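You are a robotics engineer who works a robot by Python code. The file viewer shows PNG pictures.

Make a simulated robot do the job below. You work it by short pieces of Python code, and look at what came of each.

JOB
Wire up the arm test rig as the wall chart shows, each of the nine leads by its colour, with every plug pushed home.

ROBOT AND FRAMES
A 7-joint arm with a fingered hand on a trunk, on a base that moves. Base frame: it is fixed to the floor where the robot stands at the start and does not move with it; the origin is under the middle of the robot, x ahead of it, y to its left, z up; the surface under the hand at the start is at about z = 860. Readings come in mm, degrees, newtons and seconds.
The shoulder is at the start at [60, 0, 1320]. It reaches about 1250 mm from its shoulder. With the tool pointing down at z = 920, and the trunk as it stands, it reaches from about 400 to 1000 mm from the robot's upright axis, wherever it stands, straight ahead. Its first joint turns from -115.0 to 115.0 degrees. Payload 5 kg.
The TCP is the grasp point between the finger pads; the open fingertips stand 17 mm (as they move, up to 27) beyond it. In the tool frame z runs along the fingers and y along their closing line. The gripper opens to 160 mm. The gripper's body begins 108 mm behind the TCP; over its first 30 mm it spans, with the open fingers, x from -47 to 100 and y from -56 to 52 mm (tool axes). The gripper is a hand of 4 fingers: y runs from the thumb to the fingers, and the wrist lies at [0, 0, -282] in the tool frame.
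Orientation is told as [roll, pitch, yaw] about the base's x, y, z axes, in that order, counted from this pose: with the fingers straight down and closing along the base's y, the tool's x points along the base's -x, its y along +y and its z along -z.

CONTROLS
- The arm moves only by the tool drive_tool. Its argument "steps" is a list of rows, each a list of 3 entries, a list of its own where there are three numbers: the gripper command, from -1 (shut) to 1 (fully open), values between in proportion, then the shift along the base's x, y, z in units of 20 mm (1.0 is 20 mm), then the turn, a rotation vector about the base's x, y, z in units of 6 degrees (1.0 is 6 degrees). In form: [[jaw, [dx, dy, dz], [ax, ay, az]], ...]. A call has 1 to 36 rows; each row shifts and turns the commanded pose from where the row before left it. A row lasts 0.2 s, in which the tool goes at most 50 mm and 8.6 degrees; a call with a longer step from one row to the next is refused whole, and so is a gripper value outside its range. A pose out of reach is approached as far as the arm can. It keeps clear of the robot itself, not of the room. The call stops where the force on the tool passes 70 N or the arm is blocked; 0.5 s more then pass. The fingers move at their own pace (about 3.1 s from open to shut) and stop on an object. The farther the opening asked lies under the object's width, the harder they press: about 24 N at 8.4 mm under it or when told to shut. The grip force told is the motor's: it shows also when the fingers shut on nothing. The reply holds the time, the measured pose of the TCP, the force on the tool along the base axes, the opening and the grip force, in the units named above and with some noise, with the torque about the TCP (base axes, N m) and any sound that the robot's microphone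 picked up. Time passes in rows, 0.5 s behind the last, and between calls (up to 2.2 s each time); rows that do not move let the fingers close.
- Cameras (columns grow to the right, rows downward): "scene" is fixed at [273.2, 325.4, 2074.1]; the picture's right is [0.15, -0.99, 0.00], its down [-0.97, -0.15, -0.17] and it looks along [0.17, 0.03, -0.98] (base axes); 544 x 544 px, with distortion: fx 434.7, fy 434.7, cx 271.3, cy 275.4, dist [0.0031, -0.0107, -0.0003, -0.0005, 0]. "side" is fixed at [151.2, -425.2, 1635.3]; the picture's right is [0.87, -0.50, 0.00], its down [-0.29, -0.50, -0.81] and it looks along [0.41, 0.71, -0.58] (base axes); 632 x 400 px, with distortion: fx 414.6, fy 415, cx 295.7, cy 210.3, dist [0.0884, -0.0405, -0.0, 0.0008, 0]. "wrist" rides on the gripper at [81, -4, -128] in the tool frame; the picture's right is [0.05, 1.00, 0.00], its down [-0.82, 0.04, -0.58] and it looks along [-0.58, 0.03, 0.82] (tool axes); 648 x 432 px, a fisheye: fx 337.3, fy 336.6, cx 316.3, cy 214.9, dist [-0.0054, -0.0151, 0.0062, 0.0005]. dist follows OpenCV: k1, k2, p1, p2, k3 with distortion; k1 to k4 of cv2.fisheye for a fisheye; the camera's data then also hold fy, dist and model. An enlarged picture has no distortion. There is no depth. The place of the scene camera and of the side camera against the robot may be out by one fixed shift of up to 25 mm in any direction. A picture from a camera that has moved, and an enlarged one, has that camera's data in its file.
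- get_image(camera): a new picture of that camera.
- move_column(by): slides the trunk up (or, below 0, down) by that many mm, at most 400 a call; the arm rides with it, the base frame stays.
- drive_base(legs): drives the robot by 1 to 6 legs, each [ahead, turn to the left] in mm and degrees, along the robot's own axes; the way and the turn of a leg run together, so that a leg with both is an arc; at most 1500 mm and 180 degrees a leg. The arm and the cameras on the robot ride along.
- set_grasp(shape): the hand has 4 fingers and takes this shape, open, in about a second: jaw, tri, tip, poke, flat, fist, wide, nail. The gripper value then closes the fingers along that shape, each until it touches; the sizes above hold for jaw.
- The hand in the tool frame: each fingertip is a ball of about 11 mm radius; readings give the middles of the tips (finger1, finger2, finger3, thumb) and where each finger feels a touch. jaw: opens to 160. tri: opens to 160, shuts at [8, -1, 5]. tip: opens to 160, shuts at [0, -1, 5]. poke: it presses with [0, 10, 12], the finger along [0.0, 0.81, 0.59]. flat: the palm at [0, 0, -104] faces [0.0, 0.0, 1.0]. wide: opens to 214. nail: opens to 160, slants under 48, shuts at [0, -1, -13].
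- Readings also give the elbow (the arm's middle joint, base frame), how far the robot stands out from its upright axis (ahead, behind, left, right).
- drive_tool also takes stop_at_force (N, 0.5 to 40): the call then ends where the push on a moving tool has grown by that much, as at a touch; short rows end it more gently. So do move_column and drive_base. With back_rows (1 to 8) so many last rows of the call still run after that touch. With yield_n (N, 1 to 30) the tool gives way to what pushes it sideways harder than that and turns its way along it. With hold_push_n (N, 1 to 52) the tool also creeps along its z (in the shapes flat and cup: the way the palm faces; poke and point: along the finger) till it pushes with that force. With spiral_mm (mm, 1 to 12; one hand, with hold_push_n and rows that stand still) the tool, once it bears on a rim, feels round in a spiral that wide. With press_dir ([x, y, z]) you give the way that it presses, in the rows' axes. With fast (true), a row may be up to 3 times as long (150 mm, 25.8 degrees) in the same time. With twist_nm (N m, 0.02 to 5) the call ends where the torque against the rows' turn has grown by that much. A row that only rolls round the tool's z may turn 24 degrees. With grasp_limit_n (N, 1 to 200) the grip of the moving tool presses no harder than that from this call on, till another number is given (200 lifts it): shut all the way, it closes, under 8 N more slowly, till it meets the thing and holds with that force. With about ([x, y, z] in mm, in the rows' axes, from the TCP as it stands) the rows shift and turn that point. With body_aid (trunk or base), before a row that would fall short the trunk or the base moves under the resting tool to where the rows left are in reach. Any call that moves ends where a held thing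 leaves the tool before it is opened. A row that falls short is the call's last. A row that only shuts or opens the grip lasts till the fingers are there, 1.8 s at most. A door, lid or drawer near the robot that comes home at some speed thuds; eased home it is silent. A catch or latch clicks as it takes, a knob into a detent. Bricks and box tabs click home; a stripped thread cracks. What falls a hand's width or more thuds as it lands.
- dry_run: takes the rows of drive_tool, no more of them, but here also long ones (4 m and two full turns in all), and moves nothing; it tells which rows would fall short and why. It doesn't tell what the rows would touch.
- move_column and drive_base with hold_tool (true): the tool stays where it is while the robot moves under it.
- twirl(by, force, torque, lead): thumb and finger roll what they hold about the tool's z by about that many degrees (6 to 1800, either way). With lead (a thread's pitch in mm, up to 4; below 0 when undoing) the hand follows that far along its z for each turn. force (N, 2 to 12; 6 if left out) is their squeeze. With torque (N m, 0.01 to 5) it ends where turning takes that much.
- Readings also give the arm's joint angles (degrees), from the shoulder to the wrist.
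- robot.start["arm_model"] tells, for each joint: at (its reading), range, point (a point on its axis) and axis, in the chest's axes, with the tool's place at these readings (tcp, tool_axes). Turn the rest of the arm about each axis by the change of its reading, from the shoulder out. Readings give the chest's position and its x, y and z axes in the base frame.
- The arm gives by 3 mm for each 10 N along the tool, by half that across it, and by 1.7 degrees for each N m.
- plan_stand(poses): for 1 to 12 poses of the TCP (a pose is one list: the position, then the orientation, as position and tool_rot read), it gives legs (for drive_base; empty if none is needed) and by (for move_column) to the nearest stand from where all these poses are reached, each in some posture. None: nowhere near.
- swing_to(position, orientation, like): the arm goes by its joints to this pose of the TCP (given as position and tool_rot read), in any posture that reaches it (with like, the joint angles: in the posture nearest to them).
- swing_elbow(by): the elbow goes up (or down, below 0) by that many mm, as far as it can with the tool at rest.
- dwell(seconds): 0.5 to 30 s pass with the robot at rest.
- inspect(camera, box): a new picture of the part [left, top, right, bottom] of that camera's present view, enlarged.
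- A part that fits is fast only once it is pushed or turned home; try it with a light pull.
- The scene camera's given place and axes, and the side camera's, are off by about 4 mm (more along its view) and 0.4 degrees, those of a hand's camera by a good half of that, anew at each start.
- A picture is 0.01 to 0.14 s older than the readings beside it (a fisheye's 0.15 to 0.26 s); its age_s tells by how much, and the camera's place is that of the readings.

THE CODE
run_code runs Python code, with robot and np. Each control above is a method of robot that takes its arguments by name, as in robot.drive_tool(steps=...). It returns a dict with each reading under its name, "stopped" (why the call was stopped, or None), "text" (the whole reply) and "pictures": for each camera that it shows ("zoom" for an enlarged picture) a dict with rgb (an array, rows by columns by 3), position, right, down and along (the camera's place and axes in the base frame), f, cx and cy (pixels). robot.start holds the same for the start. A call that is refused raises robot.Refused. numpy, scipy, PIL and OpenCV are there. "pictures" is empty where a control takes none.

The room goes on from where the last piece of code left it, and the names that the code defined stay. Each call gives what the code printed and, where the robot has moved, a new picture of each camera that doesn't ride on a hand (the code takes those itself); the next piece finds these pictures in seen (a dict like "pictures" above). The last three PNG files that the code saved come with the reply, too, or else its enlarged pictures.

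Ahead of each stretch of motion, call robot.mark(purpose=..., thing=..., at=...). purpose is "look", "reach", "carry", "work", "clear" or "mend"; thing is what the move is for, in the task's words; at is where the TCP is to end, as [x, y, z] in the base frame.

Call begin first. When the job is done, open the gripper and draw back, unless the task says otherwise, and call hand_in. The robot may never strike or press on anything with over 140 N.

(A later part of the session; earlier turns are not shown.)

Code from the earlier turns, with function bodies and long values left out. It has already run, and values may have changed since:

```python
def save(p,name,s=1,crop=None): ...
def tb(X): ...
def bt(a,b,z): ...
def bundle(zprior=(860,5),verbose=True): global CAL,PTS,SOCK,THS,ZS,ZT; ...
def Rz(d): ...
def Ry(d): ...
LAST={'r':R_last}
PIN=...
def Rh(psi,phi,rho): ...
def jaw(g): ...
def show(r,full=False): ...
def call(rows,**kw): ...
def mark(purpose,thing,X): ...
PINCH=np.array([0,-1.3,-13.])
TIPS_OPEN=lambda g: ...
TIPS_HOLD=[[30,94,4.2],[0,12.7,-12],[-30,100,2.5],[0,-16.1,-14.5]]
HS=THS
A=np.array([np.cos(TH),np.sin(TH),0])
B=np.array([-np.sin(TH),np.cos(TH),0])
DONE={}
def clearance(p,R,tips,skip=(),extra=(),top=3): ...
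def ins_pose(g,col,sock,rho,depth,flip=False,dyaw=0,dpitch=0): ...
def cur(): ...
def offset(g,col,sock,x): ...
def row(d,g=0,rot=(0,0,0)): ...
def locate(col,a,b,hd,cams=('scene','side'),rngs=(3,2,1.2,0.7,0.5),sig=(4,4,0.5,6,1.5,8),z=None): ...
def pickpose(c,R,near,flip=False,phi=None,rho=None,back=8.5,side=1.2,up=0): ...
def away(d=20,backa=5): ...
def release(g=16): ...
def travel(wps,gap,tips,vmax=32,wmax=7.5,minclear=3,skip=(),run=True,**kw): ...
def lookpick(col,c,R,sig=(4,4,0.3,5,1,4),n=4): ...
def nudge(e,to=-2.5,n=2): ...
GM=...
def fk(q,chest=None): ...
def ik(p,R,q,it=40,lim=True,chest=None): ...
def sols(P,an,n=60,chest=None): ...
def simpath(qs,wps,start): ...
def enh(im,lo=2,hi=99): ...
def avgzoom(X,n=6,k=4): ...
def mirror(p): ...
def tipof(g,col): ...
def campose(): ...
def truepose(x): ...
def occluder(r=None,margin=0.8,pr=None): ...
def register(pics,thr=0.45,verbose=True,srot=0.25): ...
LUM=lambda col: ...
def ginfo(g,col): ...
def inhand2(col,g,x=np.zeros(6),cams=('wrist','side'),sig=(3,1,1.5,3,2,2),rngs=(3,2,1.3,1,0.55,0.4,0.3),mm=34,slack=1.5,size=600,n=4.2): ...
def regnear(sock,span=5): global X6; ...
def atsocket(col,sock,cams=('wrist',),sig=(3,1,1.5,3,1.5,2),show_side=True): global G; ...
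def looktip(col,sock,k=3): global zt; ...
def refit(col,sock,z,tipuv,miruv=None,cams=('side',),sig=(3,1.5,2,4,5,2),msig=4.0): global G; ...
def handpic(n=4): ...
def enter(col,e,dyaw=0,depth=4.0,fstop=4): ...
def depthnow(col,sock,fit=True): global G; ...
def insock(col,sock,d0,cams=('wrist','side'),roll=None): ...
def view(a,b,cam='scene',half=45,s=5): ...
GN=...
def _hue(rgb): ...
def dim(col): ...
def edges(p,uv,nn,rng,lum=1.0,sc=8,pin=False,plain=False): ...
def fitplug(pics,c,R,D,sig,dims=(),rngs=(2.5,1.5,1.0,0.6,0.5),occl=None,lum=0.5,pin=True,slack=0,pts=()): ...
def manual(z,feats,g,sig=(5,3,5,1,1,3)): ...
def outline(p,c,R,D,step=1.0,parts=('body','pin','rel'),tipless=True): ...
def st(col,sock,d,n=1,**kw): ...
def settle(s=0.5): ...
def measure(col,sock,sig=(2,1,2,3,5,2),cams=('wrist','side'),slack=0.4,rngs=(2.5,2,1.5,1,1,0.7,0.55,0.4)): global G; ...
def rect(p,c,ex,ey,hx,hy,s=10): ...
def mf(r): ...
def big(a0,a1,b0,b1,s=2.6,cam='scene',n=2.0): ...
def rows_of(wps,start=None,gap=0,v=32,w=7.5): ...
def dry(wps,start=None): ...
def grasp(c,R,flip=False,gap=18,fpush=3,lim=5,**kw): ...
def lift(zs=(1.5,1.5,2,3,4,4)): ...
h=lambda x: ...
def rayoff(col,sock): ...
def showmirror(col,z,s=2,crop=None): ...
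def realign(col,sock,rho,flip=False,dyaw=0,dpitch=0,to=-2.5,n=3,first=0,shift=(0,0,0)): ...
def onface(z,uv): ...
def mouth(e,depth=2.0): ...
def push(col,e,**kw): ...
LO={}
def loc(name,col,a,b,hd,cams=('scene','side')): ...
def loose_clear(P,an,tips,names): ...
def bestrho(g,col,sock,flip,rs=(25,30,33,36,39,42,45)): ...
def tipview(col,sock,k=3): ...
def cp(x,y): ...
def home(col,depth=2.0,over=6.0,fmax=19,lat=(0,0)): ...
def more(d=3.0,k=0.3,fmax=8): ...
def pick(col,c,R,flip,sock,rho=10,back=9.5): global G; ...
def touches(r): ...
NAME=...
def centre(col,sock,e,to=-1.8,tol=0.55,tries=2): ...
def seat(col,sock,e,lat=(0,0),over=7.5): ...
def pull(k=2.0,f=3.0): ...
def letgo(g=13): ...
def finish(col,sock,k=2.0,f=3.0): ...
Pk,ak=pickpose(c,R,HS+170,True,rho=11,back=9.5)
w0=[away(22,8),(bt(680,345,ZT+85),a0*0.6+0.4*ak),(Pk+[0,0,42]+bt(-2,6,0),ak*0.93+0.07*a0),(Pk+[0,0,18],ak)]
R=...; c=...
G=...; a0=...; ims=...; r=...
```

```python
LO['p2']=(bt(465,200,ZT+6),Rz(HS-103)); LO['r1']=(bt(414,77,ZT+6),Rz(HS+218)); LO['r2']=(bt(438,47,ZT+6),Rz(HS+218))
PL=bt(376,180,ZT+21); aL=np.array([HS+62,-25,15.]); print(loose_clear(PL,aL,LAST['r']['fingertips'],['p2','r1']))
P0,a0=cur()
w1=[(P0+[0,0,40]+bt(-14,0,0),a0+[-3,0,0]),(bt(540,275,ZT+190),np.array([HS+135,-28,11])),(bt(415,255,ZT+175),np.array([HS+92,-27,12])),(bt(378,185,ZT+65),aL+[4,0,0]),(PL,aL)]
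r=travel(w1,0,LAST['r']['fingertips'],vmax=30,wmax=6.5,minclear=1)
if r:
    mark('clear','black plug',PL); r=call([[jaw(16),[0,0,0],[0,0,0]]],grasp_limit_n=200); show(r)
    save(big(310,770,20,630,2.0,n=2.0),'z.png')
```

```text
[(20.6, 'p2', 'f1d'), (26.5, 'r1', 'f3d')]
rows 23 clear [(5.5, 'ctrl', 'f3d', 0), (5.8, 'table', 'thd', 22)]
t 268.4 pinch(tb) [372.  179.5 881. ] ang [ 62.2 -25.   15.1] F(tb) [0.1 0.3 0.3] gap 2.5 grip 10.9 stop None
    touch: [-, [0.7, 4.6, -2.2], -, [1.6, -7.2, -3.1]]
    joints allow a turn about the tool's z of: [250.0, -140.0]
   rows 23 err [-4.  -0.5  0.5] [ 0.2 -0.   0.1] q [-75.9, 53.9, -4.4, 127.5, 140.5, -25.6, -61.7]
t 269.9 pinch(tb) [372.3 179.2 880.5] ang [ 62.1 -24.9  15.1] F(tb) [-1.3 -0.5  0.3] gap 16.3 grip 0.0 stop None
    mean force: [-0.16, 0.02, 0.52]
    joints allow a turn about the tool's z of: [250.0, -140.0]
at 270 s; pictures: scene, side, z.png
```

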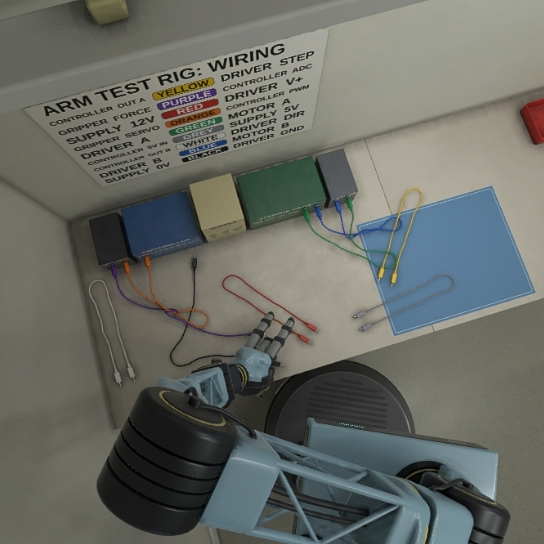

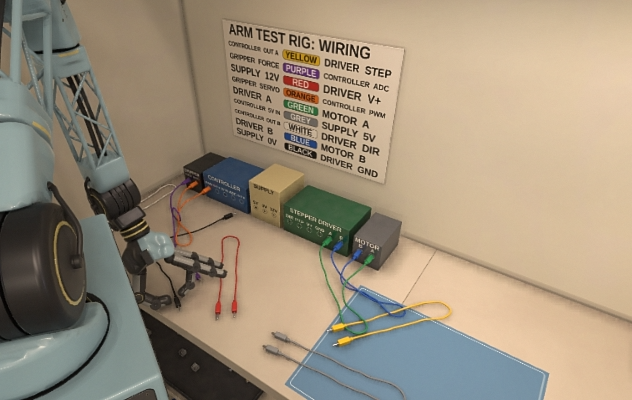

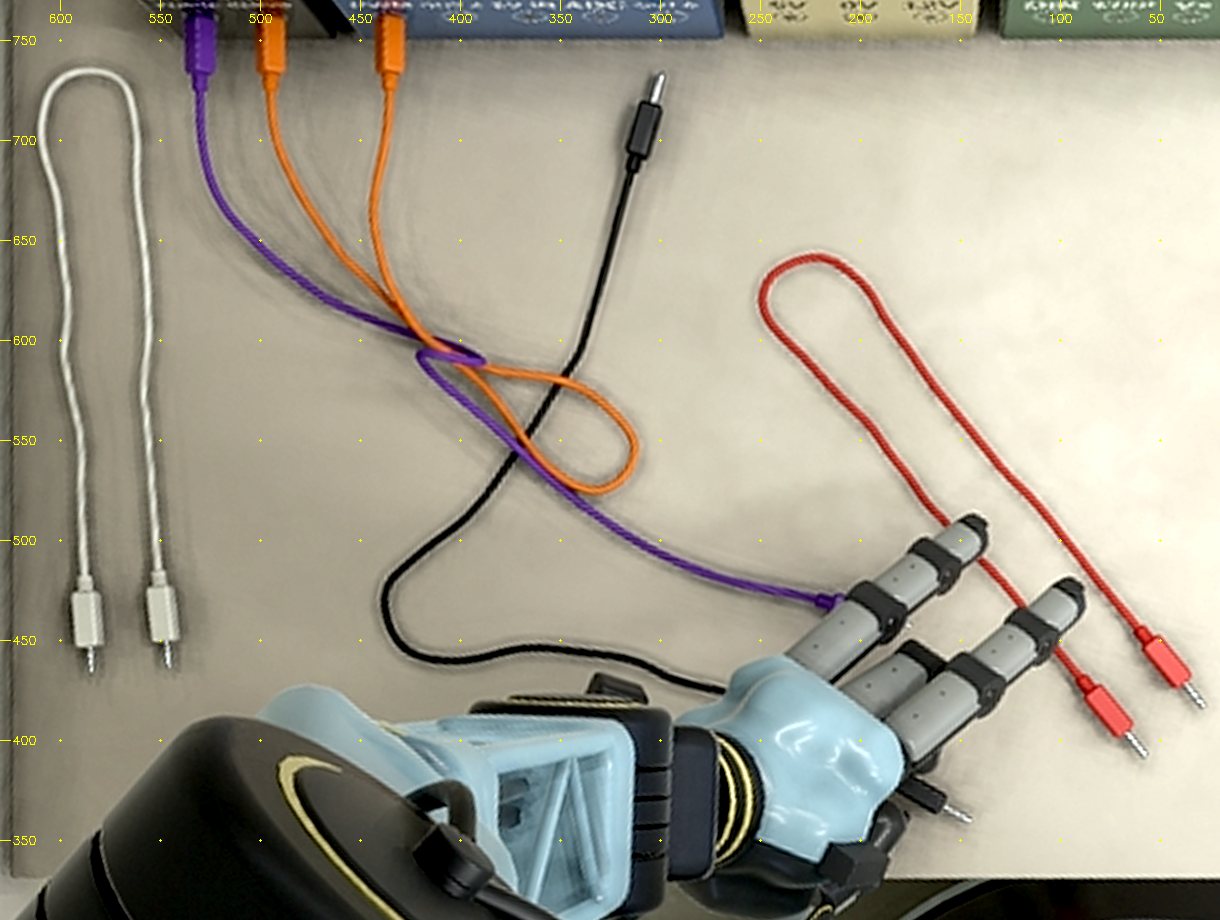

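```python
print(tb(LAST['r']['elbow']))
ims=loc('kl','black',705,307,-13,('scene','side')); save(np.hstack(ims),'s.png',1.5)
c,R=LO['kl']; Pk,ak=pickpose(c,R,HS,False,rho=10,back=9.5); Rk=Rh(*ak)
print(ak-[HS,0,0],clearance(Pk-Rk@PINCH,Rk,TIPS_OPEN(18),skip=('table',)),clearance(Pk-Rk@PINCH,Rk,TIPS_HOLD,skip=('table',)))
PIN['black']=(16,1.8); PIN['red']=(16,1.8)
Gn=(np.array([3,-0.6,3.]),GN[1]); print(ginfo(Gn,'black'))
bestrho(Gn,'black','D_GND',False,(37,40,43))
P0,a0=cur()
w0=[(P0+[0,0,40],a0),(bt(520,240,ZT+120),a0*0.5+0.5*ak),(Pk+[0,0,50]+bt(-15,0,0),ak*0.95+0.05*a0),(Pk+[0,0,18],ak)]
Ph,ah,_,_=ins_pose(Gn,'black','D_GND',40,-7,False)
w1=[(Pk+[0,0,60],ak),(bt(660,150,ZT+100),(ak+ah)/2),(Ph,ah)]
dry(w0+w1)
o=simpath(LAST['r']['joint angles'],w0+w1,cur())
for q in o[::4]: print(np.round(q).astype(int),tb(fk(q[:7])[2][3]))
```

```text
[ 327.3  306.  1577.6]
black [704.2 307.4 865. ] heading -17.2 pitch 0.7 roll 4.7 sd [0.15, 0.07, 0.13, 1.2, 0.49, 0.3]
[-17.2  28.   10. ] [(25.2, 'C_PWMr', 'thp'), (29.7, 'C_PWM', 'thp'), (32.4, 'ctrl', 'thm')] [(28.1, 'C_PWMr', 'thp'), (32.2, 'C_PWM', 'thp'), (34.1, 'ctrl', 'thm')]
centre [3.0, -0.6, 3.0] tip [30.0, -0.6, 16.2] phi 26.0 delta 0.0
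37 [(3.0, 'driver', 'f1d'), (16.2, 'D_A', 'f2d'), (20.4, 'D_Ar', 'f2d')] [(9.6, 'driver', 'thd')]
40 [(6.5, 'driver', 'f1d'), (17.3, 'D_A', 'f2d'), (19.3, 'table', 'thm')] [(9.6, 'driver', 'thd')]
43 [(9.9, 'driver', 'thd'), (17.1, 'table', 'thm'), (18.3, 'D_A', 'f2d')] [(9.6, 'driver', 'thd')]
7 every row is in reach
fingertips at the last pose, as now bent (base frame): [[694.0, 247.0, 1000.0], [640.0, 300.0, 923.0], [653.0, 209.0, 977.0], [626.0, 328.0, 899.0]]
[-76  54  -5 128 140 -25 -61   0] [ 327.2  307.6 1576.9]
[-70  44  -2 129 145 -29 -64   0] [ 324.4  244.4 1644.4]
[-65  41  -3 125 152 -24 -59   0] [ 332.3  201.1 1669.6]
[-70  44 -11 117 157 -18 -43   0] [ 327.5  235.7 1648.9]
[-81  55 -24 104 164 -17 -25   0] [ 315.3  322.7 1569.2]
[-83  59 -28 100 163 -19 -16   0] [ 308.3  345.3 1542.8]
[-84  57 -33 110 157 -16 -21   0] [ 300.2  338.9 1561.5]
[-85  62 -40 116 150 -10 -24   0] [ 306.8  355.9 1526.1]
[-84  73 -46 113 147  -5 -26   0] [ 335.7  373.5 1437. ]
at 270 s; pictures: scene, side, s.png
```

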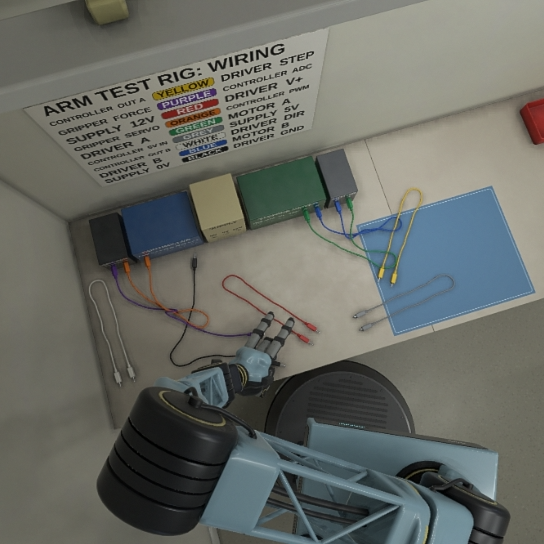

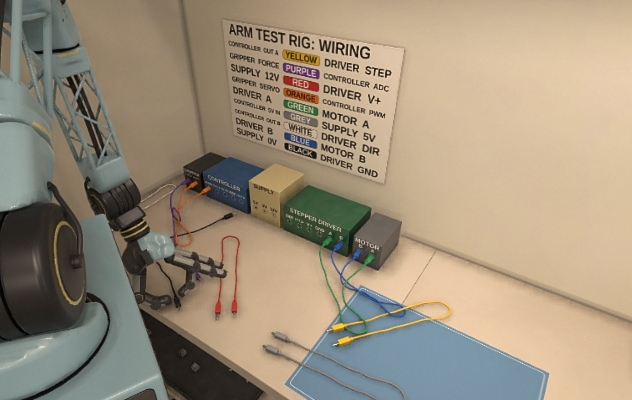

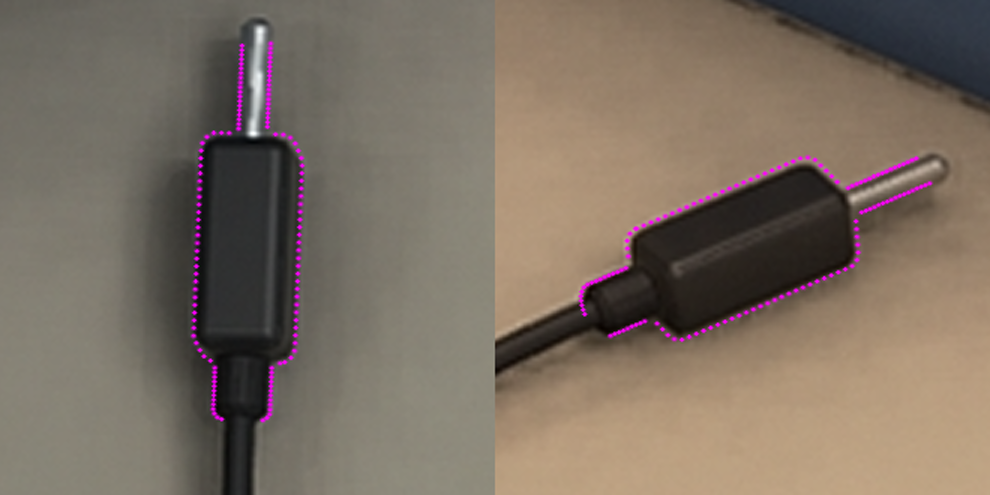

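```python
PIN['black']=(16,2.0); PIN['red']=(16,2.0)
mark('reach','black plug',Pk)
r=travel(w0,18,TIPS_OPEN(18))
if r:
    r=settle(); c,R,im=lookpick('black',c,R); save(enh(im),'z.png'); print(tb(r['elbow']))
```

```text
rows 17 clear [(14.3, 'table', 'thd', 0), (18.9, 'table', 'thd', 16)]
t 273.8 pinch(tb) [699.7 309.9 891.8] ang [-17.5  27.9   9.9] F(tb) [-0.2  0.5  0.3] gap 18.2 grip 0.1 stop None
    joints allow a turn about the tool's z of: [180.0, -200.0]
   rows 17 err [ 4.2 -1.5 -1.8] [-0.2 -0.1 -0.1] q [-75.1, 61.3, -16.7, 96.8, 138.3, -21.6, 6.3]
wrist fit [703.6 307.  864.8] heading -15.1 roll 8.3 shift [-0.6 -0.5 -0.2]
[ 357.   317.7 1521.6]
at 274 s; pictures: scene, side, z.png
```

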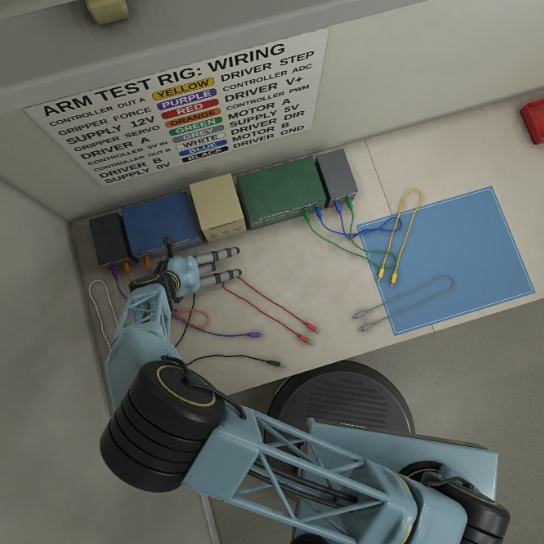

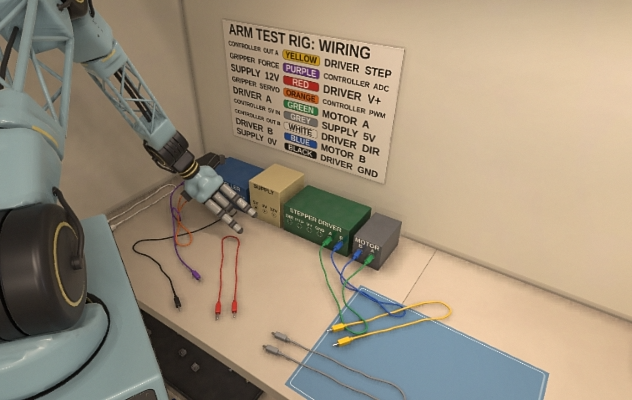

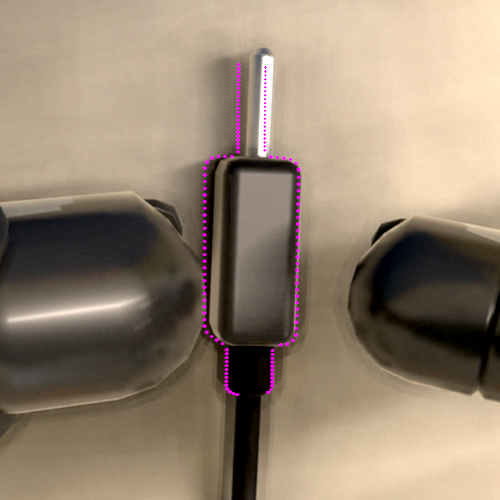

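```python
c=c-0.7*R[:,1]
ok=pick('black',c,Rz(HS-15.5),False,'D_GND'); print(ok)
if ok:
    Ph,ah,_,_=ins_pose((G[0]+[0,0,1],GN[1]),'black','D_GND',41,-8,False); P0,a0=cur()
    w1=[(P0+[0,0,30]+bt(-10,-8,0),a0+[0,0,2]),(bt(655,200,ZT+100),np.array([HS-18,27,20])),(bt(665,70,ZT+85),np.array([HS-8,26,35])),(Ph-18*A+[0,0,5]+4*B,ah),(Ph,ah)]
    r=travel(w1,0,LAST['r']['fingertips'],vmax=28,wmax=6.5)
    if r: r=settle(); show(r); e=measure('black','D_GND',sig=(2.5,1,2.5,3,6,2))
```

```text
t 276.1 pinch(tb) [693.4 309.  876.1] ang [-15.6  27.8   9.8] F(tb) [0.5 0.2 1.4] gap 18.3 grip 0.0 stop stopped in row 6: the force on the tool changed by as much as was asked; the commanded pose now lies on the row's line, as far along as the tool got
    touch: [-, -, -, [-7.9, -23.7, -3.0]]
    joints allow a turn about the tool's z of: [180.0, -200.0]
    stopped in row 6: the force on the tool changed by as much as was asked; the commanded pose now lies on the row's line, as far along as the tool got
t 278.2 pinch(tb) [692.9 309.4 875.7] ang [-15.6  27.8  10.3] F(tb) [-1.6 -0.9  5.3] gap 6.6 grip 5.2 stop None
    mean force: [-0.44, -0.66, 4.19]
    touch: [-, [-1.6, 5.0, -8.1], -, [-4.7, -8.5, -6.6]]
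    joints allow a turn about the tool's z of: [180.0, -200.0]
[[30.0, 100.8, 2.6], [0.6, 12.9, -11.8], [-30.2, 106.8, -1.4], [-0.3, -16.9, -14.3]]
t 280.0 pinch(tb) [693.3 309.1 889.4] ang [-15.7  28.1   9.9] F(tb) [-0.2 -1.2  0.9] gap 3.2 grip 11.1 stop None
    touch: [-, [-1.3, 4.8, -2.8], -, [-0.7, -6.5, -3.0]]
    joints allow a turn about the tool's z of: [180.0, -200.0]
[[30.2, 92.8, 4.8], [0.1, 12.6, -12.1], [-30.0, 93.2, 5.3], [-0.4, -16.0, -13.2]]
in hand: centre [1.5, -0.5, 8.1] tip [29.6, -0.6, 18.5] phi 20.4 delta -0.2 sd [0.04, 0.04, 0.29, 0.71, 0.99, 0.14] off [0. 0. 0.]
elbow [ 353.5  321.8 1522.5]
True
rows 16 clear [(14.7, 'table', 'f3d', 0), (15.3, 'driver', 'f1d', 15)]
t 283.7 pinch(tb) [702.   18.7 913.8] ang [ 0.1 25.9 41.2] F(tb) [ 0.1 -0.3 -0.9] gap 1.3 grip 10.8 stop None
    touch: [-, [-0.4, 3.8, -1.4], -, [-1.3, -7.6, -2.1]]
    joints allow a turn about the tool's z of: [210.0, -180.0]
   rows 16 err [ 0.7  0.6 -0.7] [ 0.1 -0.1  0.2] q [-78.3, 68.4, -38.4, 112.3, 111.7, -13.0, 4.6]
t 284.3 pinch(tb) [702.   18.7 913.9] ang [ 0.1 25.9 41.2] F(tb) [ 0.2 -0.2  0.1] gap 1.3 grip 11.0 stop None
    mean force: [-0.11, -0.08, -0.06]
    touch: [-, [0.4, 3.6, -2.7], -, [-0.9, -8.3, -1.9]]
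true-minus-cam(tb) [0.65, 3.51, -2.11] [-0.06, 0.02, 0.01] sd [0.08, 0.05, 0.24] D_DIR:0.72/0.1 D_STEP:0.83/0.2 D_VP:0.87/0.5 D_GND:0.84/0.3
in hand: centre [1.5, -0.6, 8.8] tip [29.5, -0.8, 19.7] phi 21.3 delta -0.4 sd [0.07, 0.04, 0.28, 0.74, 0.88, 0.13] off [0.1 0.4 0.4]
tip-socket (a,b,z) [-7.88, 4.07, 0.45] yaw 3.3 pitch 3.2
at 284 s; pictures: scene, side, s.png, z.png
```

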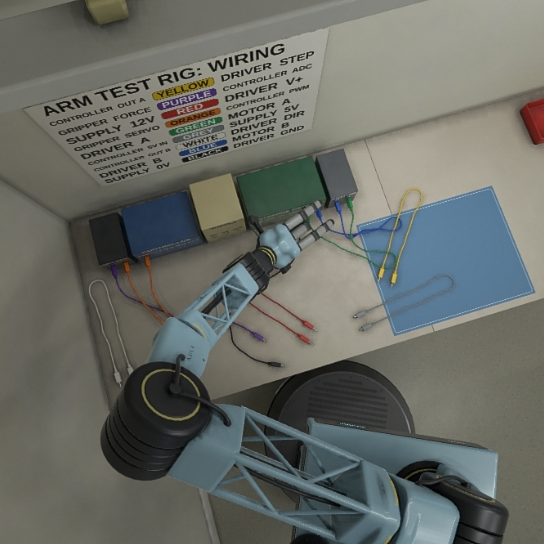

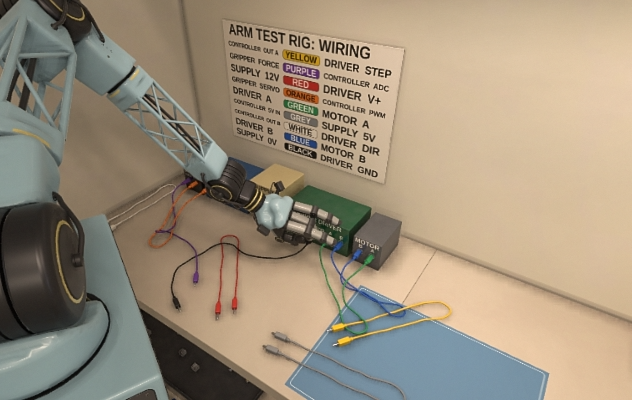

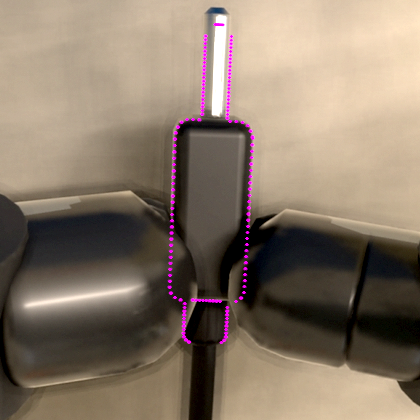

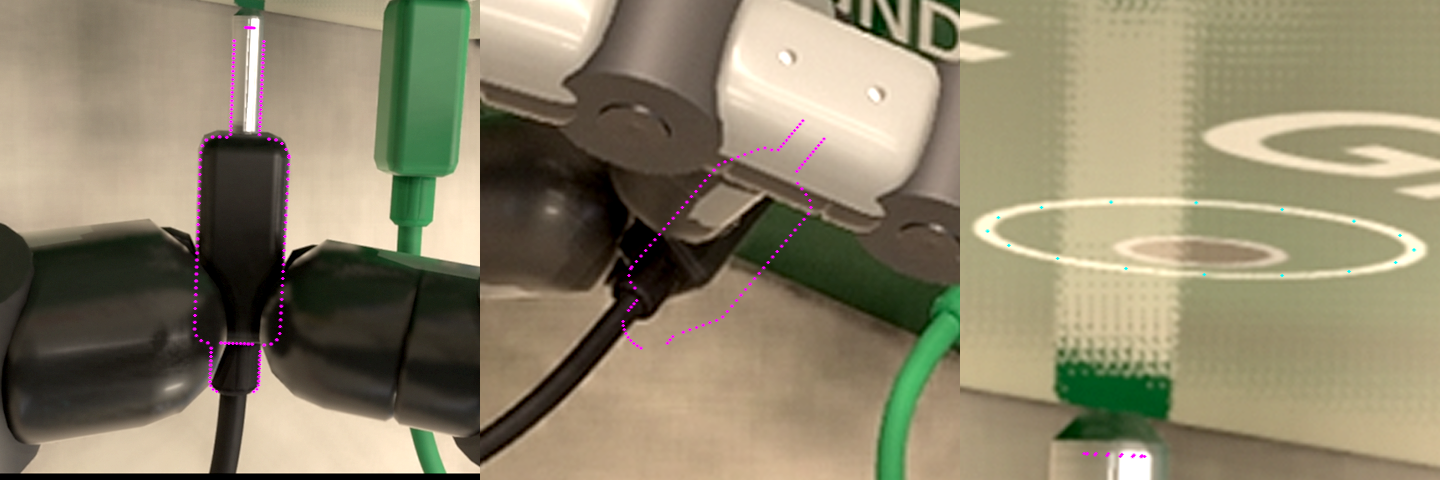

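```python
G=(np.array([3.0,-0.6,3.8]),GN[1]@Ry(-3)); print(ginfo(G,'black'))
e=measure('black','D_GND',sig=(2,1,2,3,5,2),rngs=(2,1.5,1,1,0.7,0.55,0.4))
```

```text
centre [3.0, -0.6, 3.8] tip [30.6, -0.6, 15.5] phi 23.0 delta 0.0
true-minus-cam(tb) [0.65, 3.52, -2.11] [-0.06, 0.02, 0.0] sd [0.08, 0.05, 0.24] D_DIR:0.72/0.0 D_STEP:0.83/0.2 D_VP:0.87/0.6 D_GND:0.84/0.3
in hand: centre [4.8, -0.9, 4.3] tip [33.2, -1.1, 14.0] phi 18.9 delta -0.5 sd [0.04, 0.05, 0.25, 0.93, 0.77, 0.14] off [0.4 0.1 0.5]
tip-socket (a,b,z) [-7.05, 8.68, 5.26] yaw 5.0 pitch 4.9
at 284 s; pictures: z.png
```

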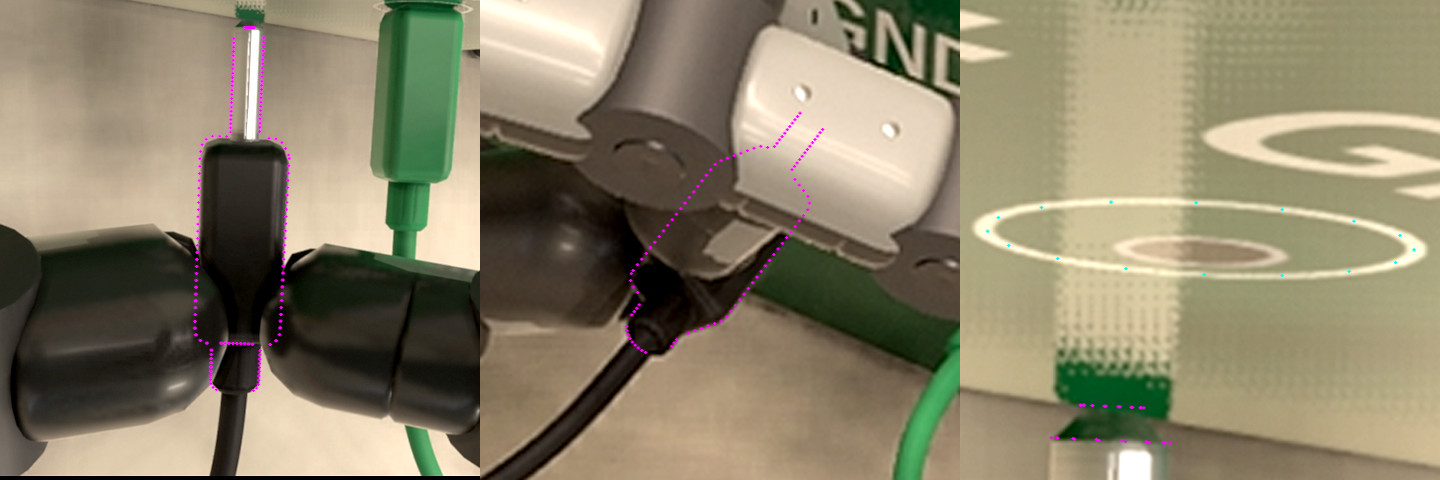

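```python
mark('work','black plug into DRIVER GND',SOCK['D_GND']-20*A)
r=realign('black','D_GND',41,False,dyaw=2.6,dpitch=3.0,to=-2.0,n=3)
e=measure('black','D_GND',sig=(1,1,1,3,3,2),rngs=(1.5,1,1,0.7,0.55,0.4))
```

```text
home clearance [(4.6, 'driver', 'f1d'), (16.6, 'D_A', 'f2d'), (17.1, 'table', 'thm')] [-0.6 23.3 41. ]
turn [-0.6  1.9 -2.3] shift [ 5.  -7.2 -4. ]
t 285.5 pinch(tb) [706.7  11.3 912.2] ang [-0.4 23.2 40.6] F(tb) [ 0.2 -0.9 -1.6] gap 1.3 grip 11.4 stop None
    mean force: [-0.28, -0.09, -0.59]
    touch: [-, [0.1, 4.2, -2.0], -, [-0.6, -7.9, -2.7]]
    joints allow a turn about the tool's z of: [210.0, -180.0]
true-minus-cam(tb) [1.3, 3.73, -1.92] [-0.08, 0.02, 0.06] sd [0.11, 0.05, 0.26] D_DIR:0.57/0.2 D_STEP:0.70/0.1 D_VP:0.66/0.6 D_GND:0.61/0.4
in hand: centre [4.8, -0.9, 4.3] tip [33.1, -1.2, 14.2] phi 19.3 delta -0.6 sd [0.05, 0.05, 0.23, 0.87, 0.76, 0.13] off [ 0.6 -0.2  0.4]
tip-socket (a,b,z) [-2.61, 0.3, 0.42] yaw 2.5 pitch 2.5
at 286 s; pictures: scene, side, z.png
```

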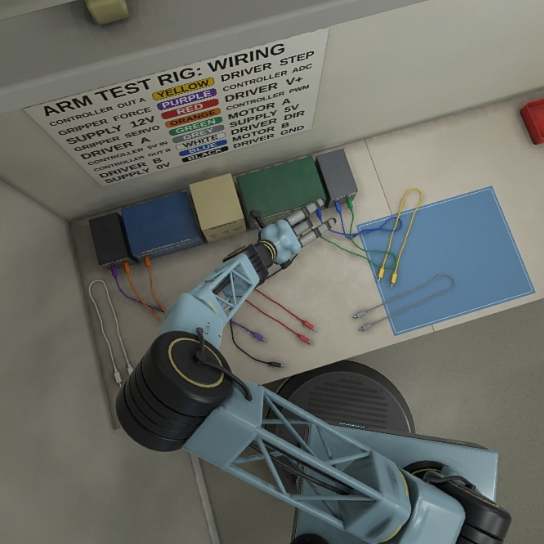

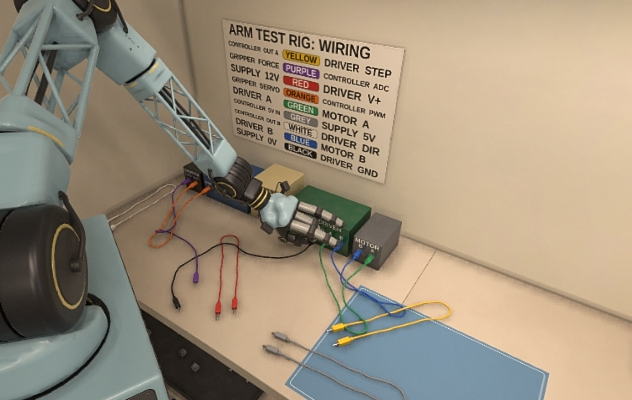

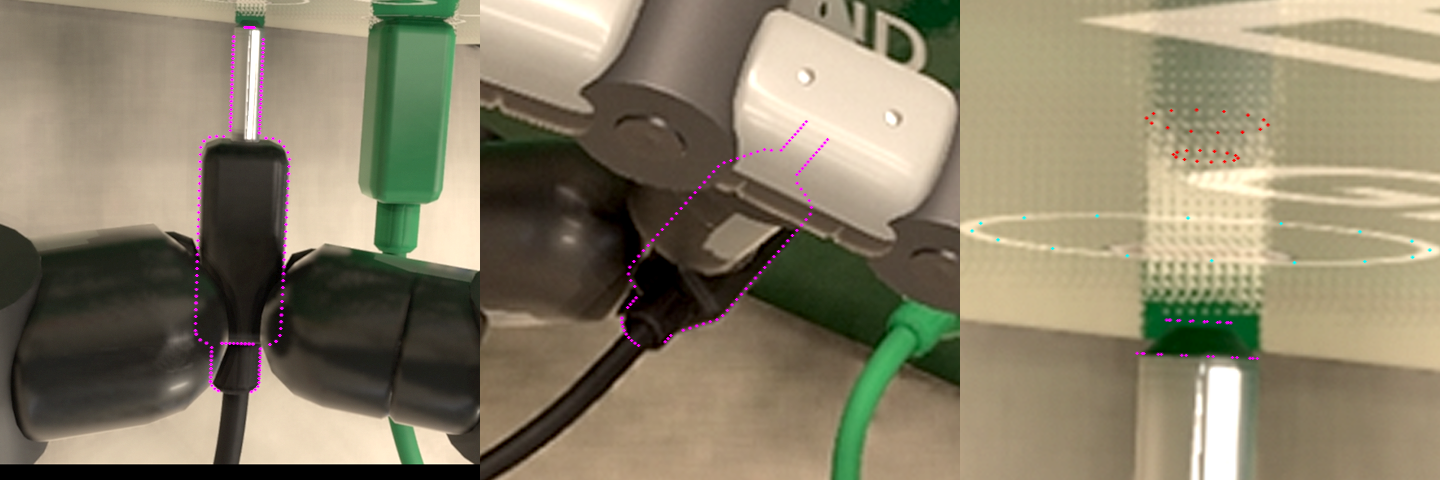

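```python
ok=push('black',e,lat=(1.4,1.6),over=6.5); print(ok)
z=handpic(3); save(enh(z['rgb']),'z.png',1)
```

```text
t 287.0 pinch(tb) [710.9  10.6 911.9] ang [-0.3 23.2 40.6] F(tb) [-1.3  1.  -0.4] gap 1.8 grip 10.7 stop None
    mean force: [-1.52, 0.17, -0.3]
    touch: [-, [-0.5, 3.2, -2.3], -, [0.7, -7.3, -1.7]]
    joints allow a turn about the tool's z of: [210.0, -180.0]
   mean F(tb) [-1.3  0.8 -0.3]
   resistance at the mouth
False
at 287 s; pictures: scene, side, z.png
```

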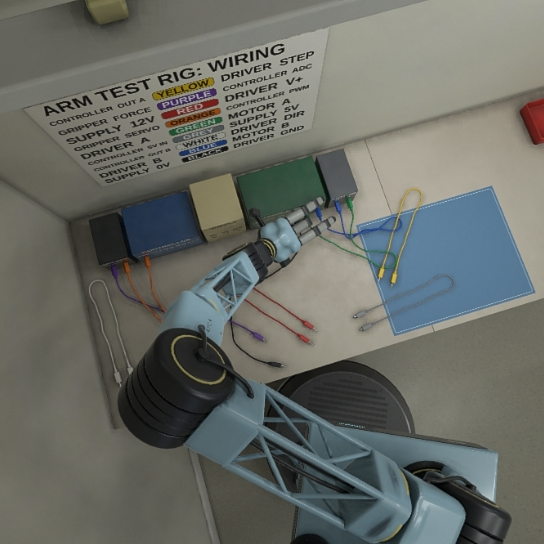

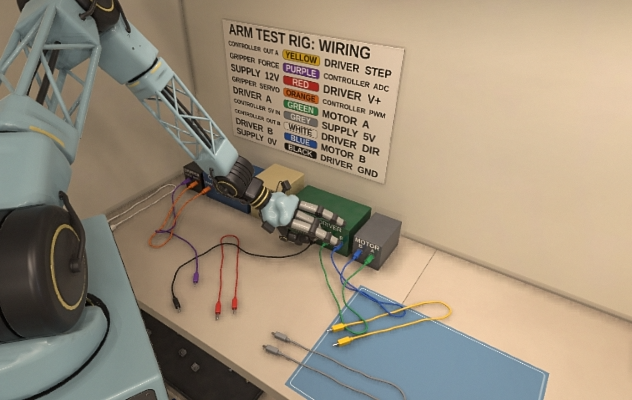

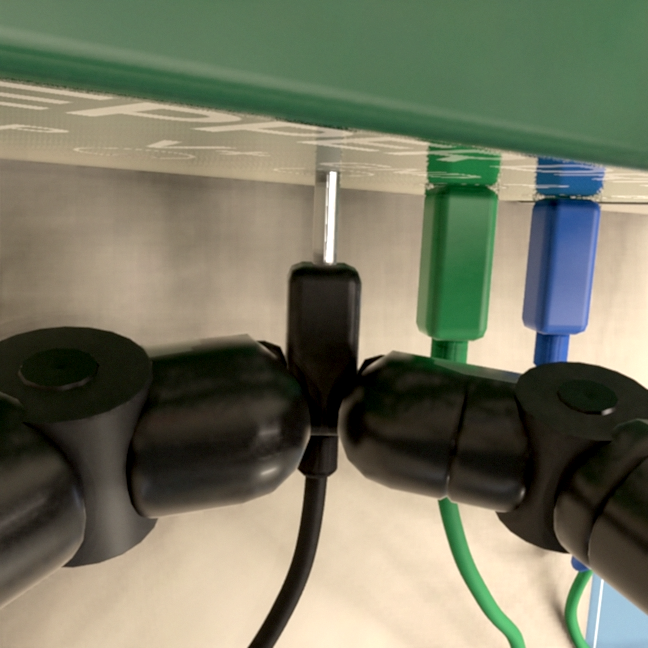

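```python
r=call([row((1.0,0.6,0.1)),row((2,0.4,0.4))]+[row((0,0,0))]*2); print(mf(r))
if mf(r)[0]>-6:
    ok=home('black',depth=4.5,over=6.5,lat=(0.9,1.1)); print(ok)
z=handpic(3); save(enh(z['rgb']),'z.png',1)
```

```text
[-2.5  0.4 -1. ]
t 290.0 pinch(tb) [727.4  14.1 914.8] ang [-0.1 22.7 40.7] F(tb) [-15.5   1.7  -0.8] gap 1.3 grip 23.7 stop None
    mean force: [-13.69, -5.77, -0.88]
    touch: [-, [-2.3, 4.3, -2.6], -, [1.0, -8.0, -1.0]]
    joints allow a turn about the tool's z of: [210.0, -170.0]
    heard: snap
   mean F(tb) [-14.8   0.6  -0.9]
True
at 290 s; pictures: scene, side, z.png
```

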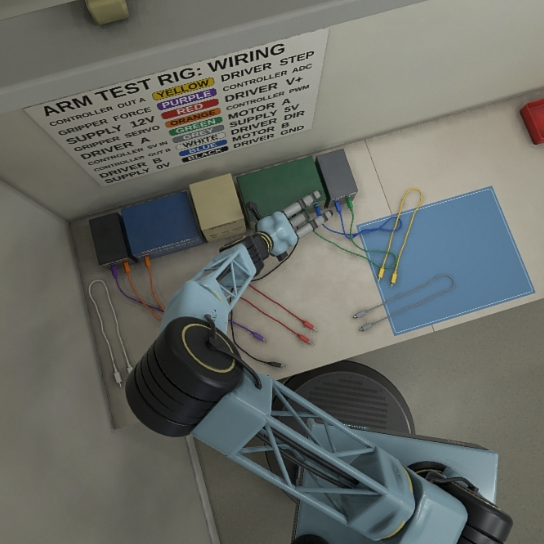

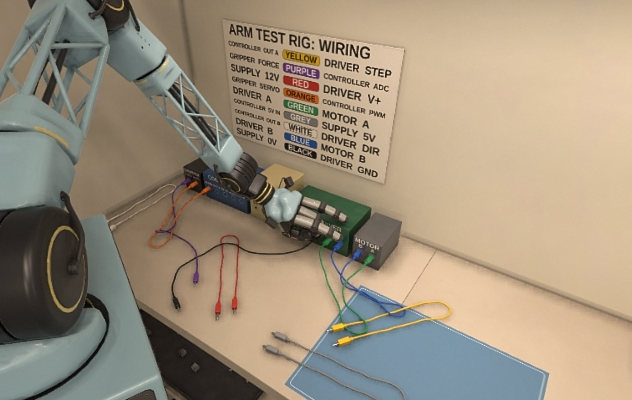

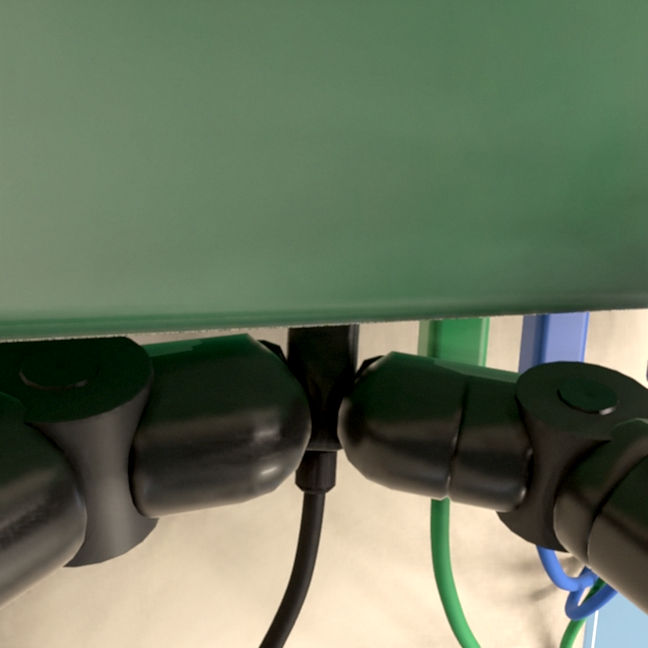

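```python
finish('black','D_GND',k=2.2,f=3)
save(big(310,770,-260,380,1.9,n=2.0),'z.png')
ims=loc('r1','red',414,77,218)+loc('r2','red',442,50,218)+loc('kr','black',372,170,-118); save(np.hstack(ims[2:]),'s.png')
```

```text
pull: F [ 7.2  0.  -0.2] moved -0.3 []
t 292.9 pinch(tb) [725.9  14.8 913.4] ang [-0.4 23.1 40.7] F(tb) [ 0.2 -0.4  0. ] gap 12.7 grip 0.0 stop None
    joints allow a turn about the tool's z of: [210.0, -170.0]
red [414.3  75.9 865.3] heading -140.0 pitch 1.1 roll 2.0 sd [0.14, 0.04, 0.21, 0.85, 0.77, 0.17]
red [446.4  53.  865.2] heading -141.0 pitch 1.1 roll 3.8 sd [0.15, 0.04, 0.21, 0.88, 0.73, 0.17]
black [370.7 169.9 865.5] heading -117.1 pitch 1.6 roll -2.8 sd [0.17, 0.04, 0.25, 0.85, 0.82, 0.17]
at 293 s; pictures: scene, side, z.png, s.png
```

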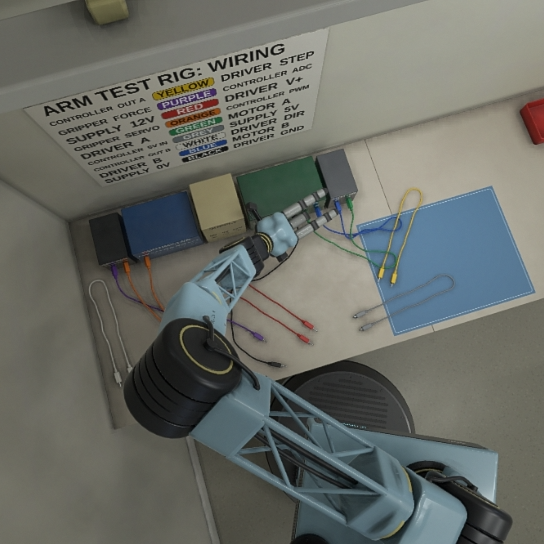

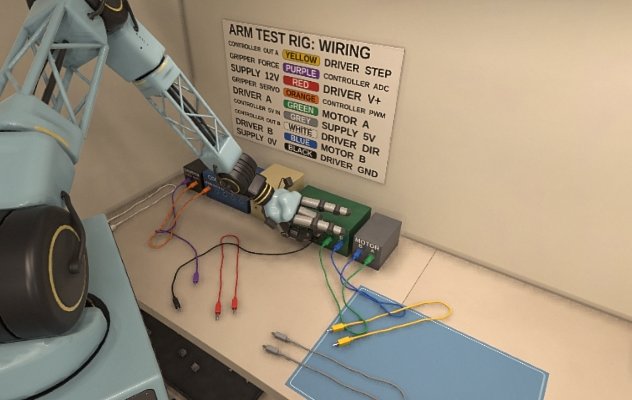

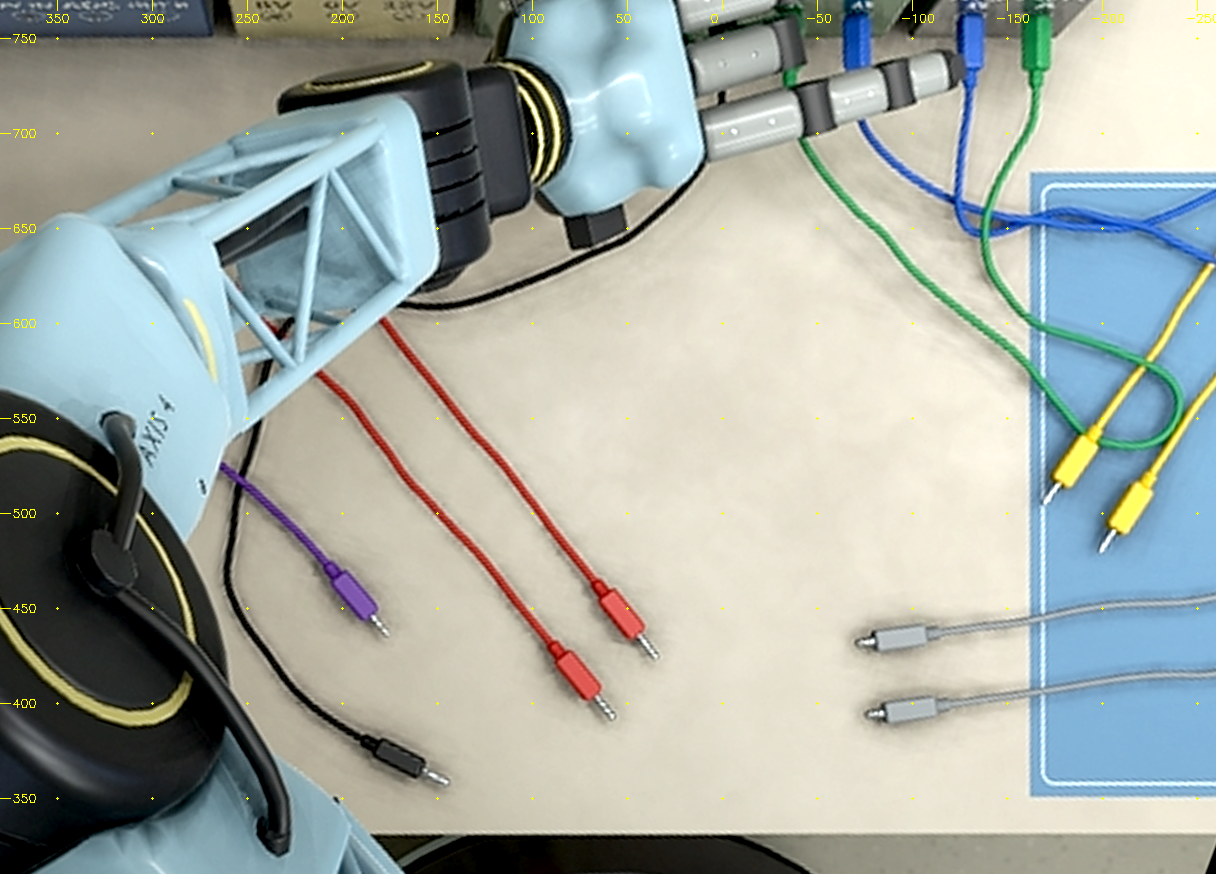

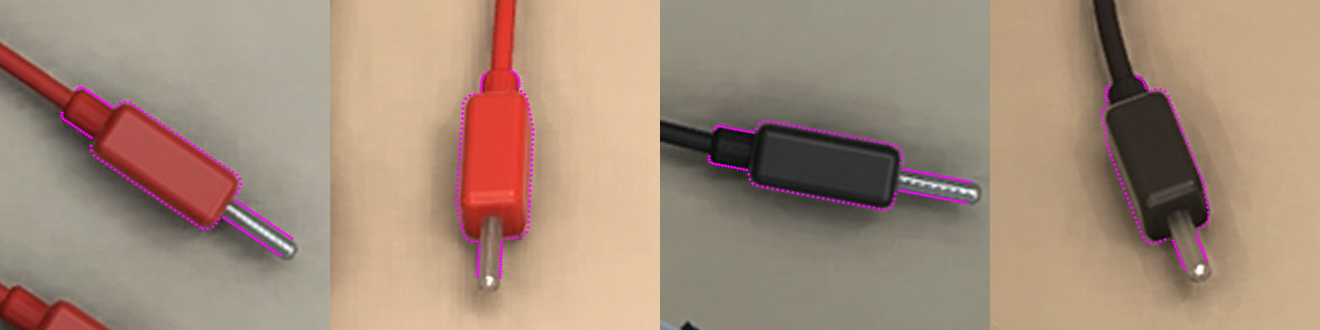

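```python
c,R=LO['r2']; Pk,ak=pickpose(c,R,HS-140,False,rho=11,back=9.5); a0=cur()[1]
print(ak-[HS,0,0],loose_clear(Pk,ak,TIPS_OPEN(18),['r1','kr']),loose_clear(Pk,ak,TIPS_HOLD,['r1','kr']))
bestrho(Gn,'red','D_VP',False,(38,41,44))
w0=[away(22,8),(bt(640,45,ZT+125),a0*0.8+0.2*ak),(bt(530,50,ZT+125),a0*0.35+0.65*ak),(Pk+[0,0,52],ak*0.96+0.04*a0),(Pk+[0,0,18],ak)]
Ph,ah,_,_=ins_pose(Gn,'red','D_VP',41,-7,False)
w1=[(Pk+[0,0,60],ak),(bt(570,20,ZT+110),(ak+ah)/2),(Ph,ah)]
t=dry(w0+w1)
if t.startswith('every'):
    mark('reach','red plug',Pk)
    r=travel(w0,lambda f,q:13+5*min(1,max(0,3*f-0.6)),TIPS_OPEN(18),skip=('D_GND',))
    if r: r=settle(); c,R,im=lookpick('red',c,R); save(enh(im),'z.png'); print(tb(r['elbow']))
```

```text
[-141.   28.   11.] [(4.4, 'r1', 'f2d'), (11.5, 'kr', 'f3d')] [(6.4, 'r1', 'f2d'), (20.9, 'kr', 'f3d')]
38 [(4.2, 'driver', 'f1d'), (13.7, 'supply', 'cam'), (16.6, 'D_GND', 'f2d')] [(9.6, 'driver', 'thd')]
41 [(7.7, 'driver', 'f1d'), (7.9, 'supply', 'cam'), (17.6, 'D_GND', 'f2d')] [(7.9, 'supply', 'cam')]
44 [(2.5, 'supply', 'cam'), (9.9, 'driver', 'thd'), (16.3, 'table', 'thm')] [(2.5, 'supply', 'cam')]
11 every row is in reach
fingertips at the last pose, as now bent (base frame): [[677.0, 277.0, 1002.0], [624.0, 329.0, 920.0], [636.0, 239.0, 981.0], [611.0, 355.0, 898.0]]
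rows 23 clear [(18.2, 'driver', 'thd', 0), (18.5, 'table', 'thd', 22)]
t 297.9 pinch(tb) [456.6  56.2 893.7] ang [-141.    28.5   11.1] F(tb) [-1.  -1.1  0. ] gap 17.6 grip 0.1 stop None
    joints allow a turn about the tool's z of: [90.0, -290.0]
   rows 23 err [ 2.1 -1.8  0.1] [-0.1  0.5  0.1] q [-18.3, 57.8, 23.7, 116.9, 145.8, -45.5, 92.1]
wrist fit [445.1  50.7 865.7] heading -140.9 roll -1.7 shift [-1.3 -2.4  0.5]
[ 494.5  -62.3 1552.6]
at 298 s; pictures: scene, side, z.png
```

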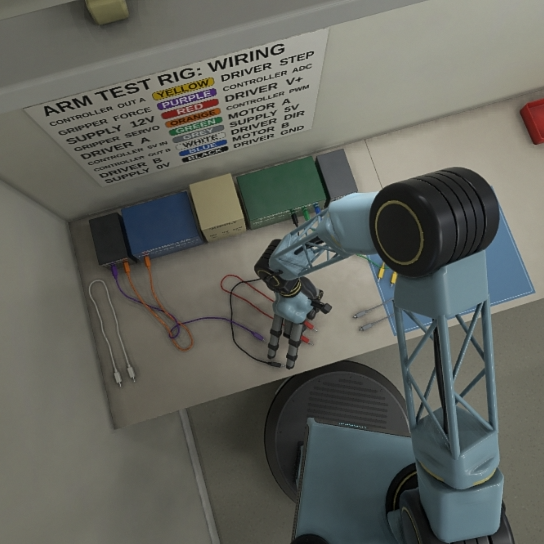

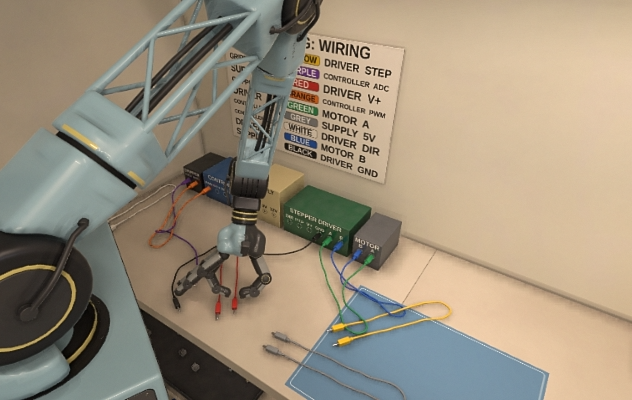

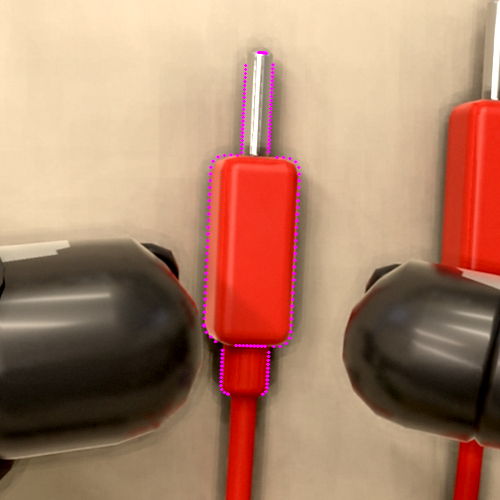

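```python
def lift(zs=(1.5,1.5,2,3,4,4),lim=24):
    r=call([[-1,[0,0,z/20],[0,0,0]] for z in zs],grasp_limit_n=lim); show(r); print(r['fingertips']); return r
def pick(col,c,R,flip,sock,rho=10,back=9.5,lim=24,cams=('wrist',)):
    global G
    r=grasp(c,R,flip,rho=rho,back=back)
    if not r: return False
    mark('carry','%s plug to %s'%(col,NAME[sock]),SOCK[sock]-40*A); r=lift(lim=lim)
    G,ims,_=inhand2(col,GM if flip else GN,cams=cams,sig=(2,1,1.2,3,4,2),size=420); save(np.hstack([enh(i) for i in ims]),'s.png')
    print('elbow',tb(r['elbow']))
    return r['finger_gap']>1.5 and sum(t is not None for t in touches(r))>=2
ok=pick('red',c,R,False,'D_VP',rho=11,lim=7,cams=('wrist','side')); print(ok)
```

```text
t 300.3 pinch(tb) [451.8  58.5 877.3] ang [-140.8   28.    10.6] F(tb) [-0.3 -0.2  0.2] gap 17.8 grip 0.1 stop stopped in row 7: the force on the tool changed by as much as was asked; the commanded pose now lies on the row's line, as far along as the tool got
    touch: [-, -, -, [-8.2, -23.6, -3.4]]
    joints allow a turn about the tool's z of: [90.0, -290.0]
    stopped in row 7: the force on the tool changed by as much as was asked; the commanded pose now lies on the row's line, as far along as the tool got
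t 302.3 pinch(tb) [452.2  57.9 875.8] ang [-140.8   27.9   10.7] F(tb) [-0.1 -0.9  2.8] gap 7.2 grip 5.1 stop None
    mean force: [0.97, -0.63, 3.48]
    touch: [-, [-2.1, 4.5, -8.5], [-34.8, 100.7, 8.3], [-5.7, -7.7, -4.2]]
    joints allow a turn about the tool's z of: [90.0, -290.0]
[[29.9, 103.2, 1.0], [0.1, 12.6, -11.9], [-30.7, 103.2, 1.2], [0.0, -17.9, -13.2]]
t 303.9 pinch(tb) [448.9  56.8 892. ] ang [-140.8   27.9   10.8] F(tb) [0.1 0.4 0.1] gap 4.2 grip 3.9 stop None
    touch: [-, [-1.0, 5.6, -3.0], -, [0.0, -6.9, -1.4]]
    joints allow a turn about the tool's z of: [90.0, -290.0]
[[30.3, 107.1, -2.2], [-0.3, 11.5, -11.0], [-29.2, 106.6, -2.0], [-0.8, -15.7, -13.9]]
in hand: centre [3.4, -1.2, 3.5] tip [30.7, -3.0, 15.7] phi 24.0 delta -3.5 sd [0.04, 0.03, 0.24, 0.6, 0.94, 0.13] off [-0.8  0.2 -0.5]
elbow [ 495.6  -56.2 1550.2]
True
at 304 s; pictures: scene, side, s.png
```

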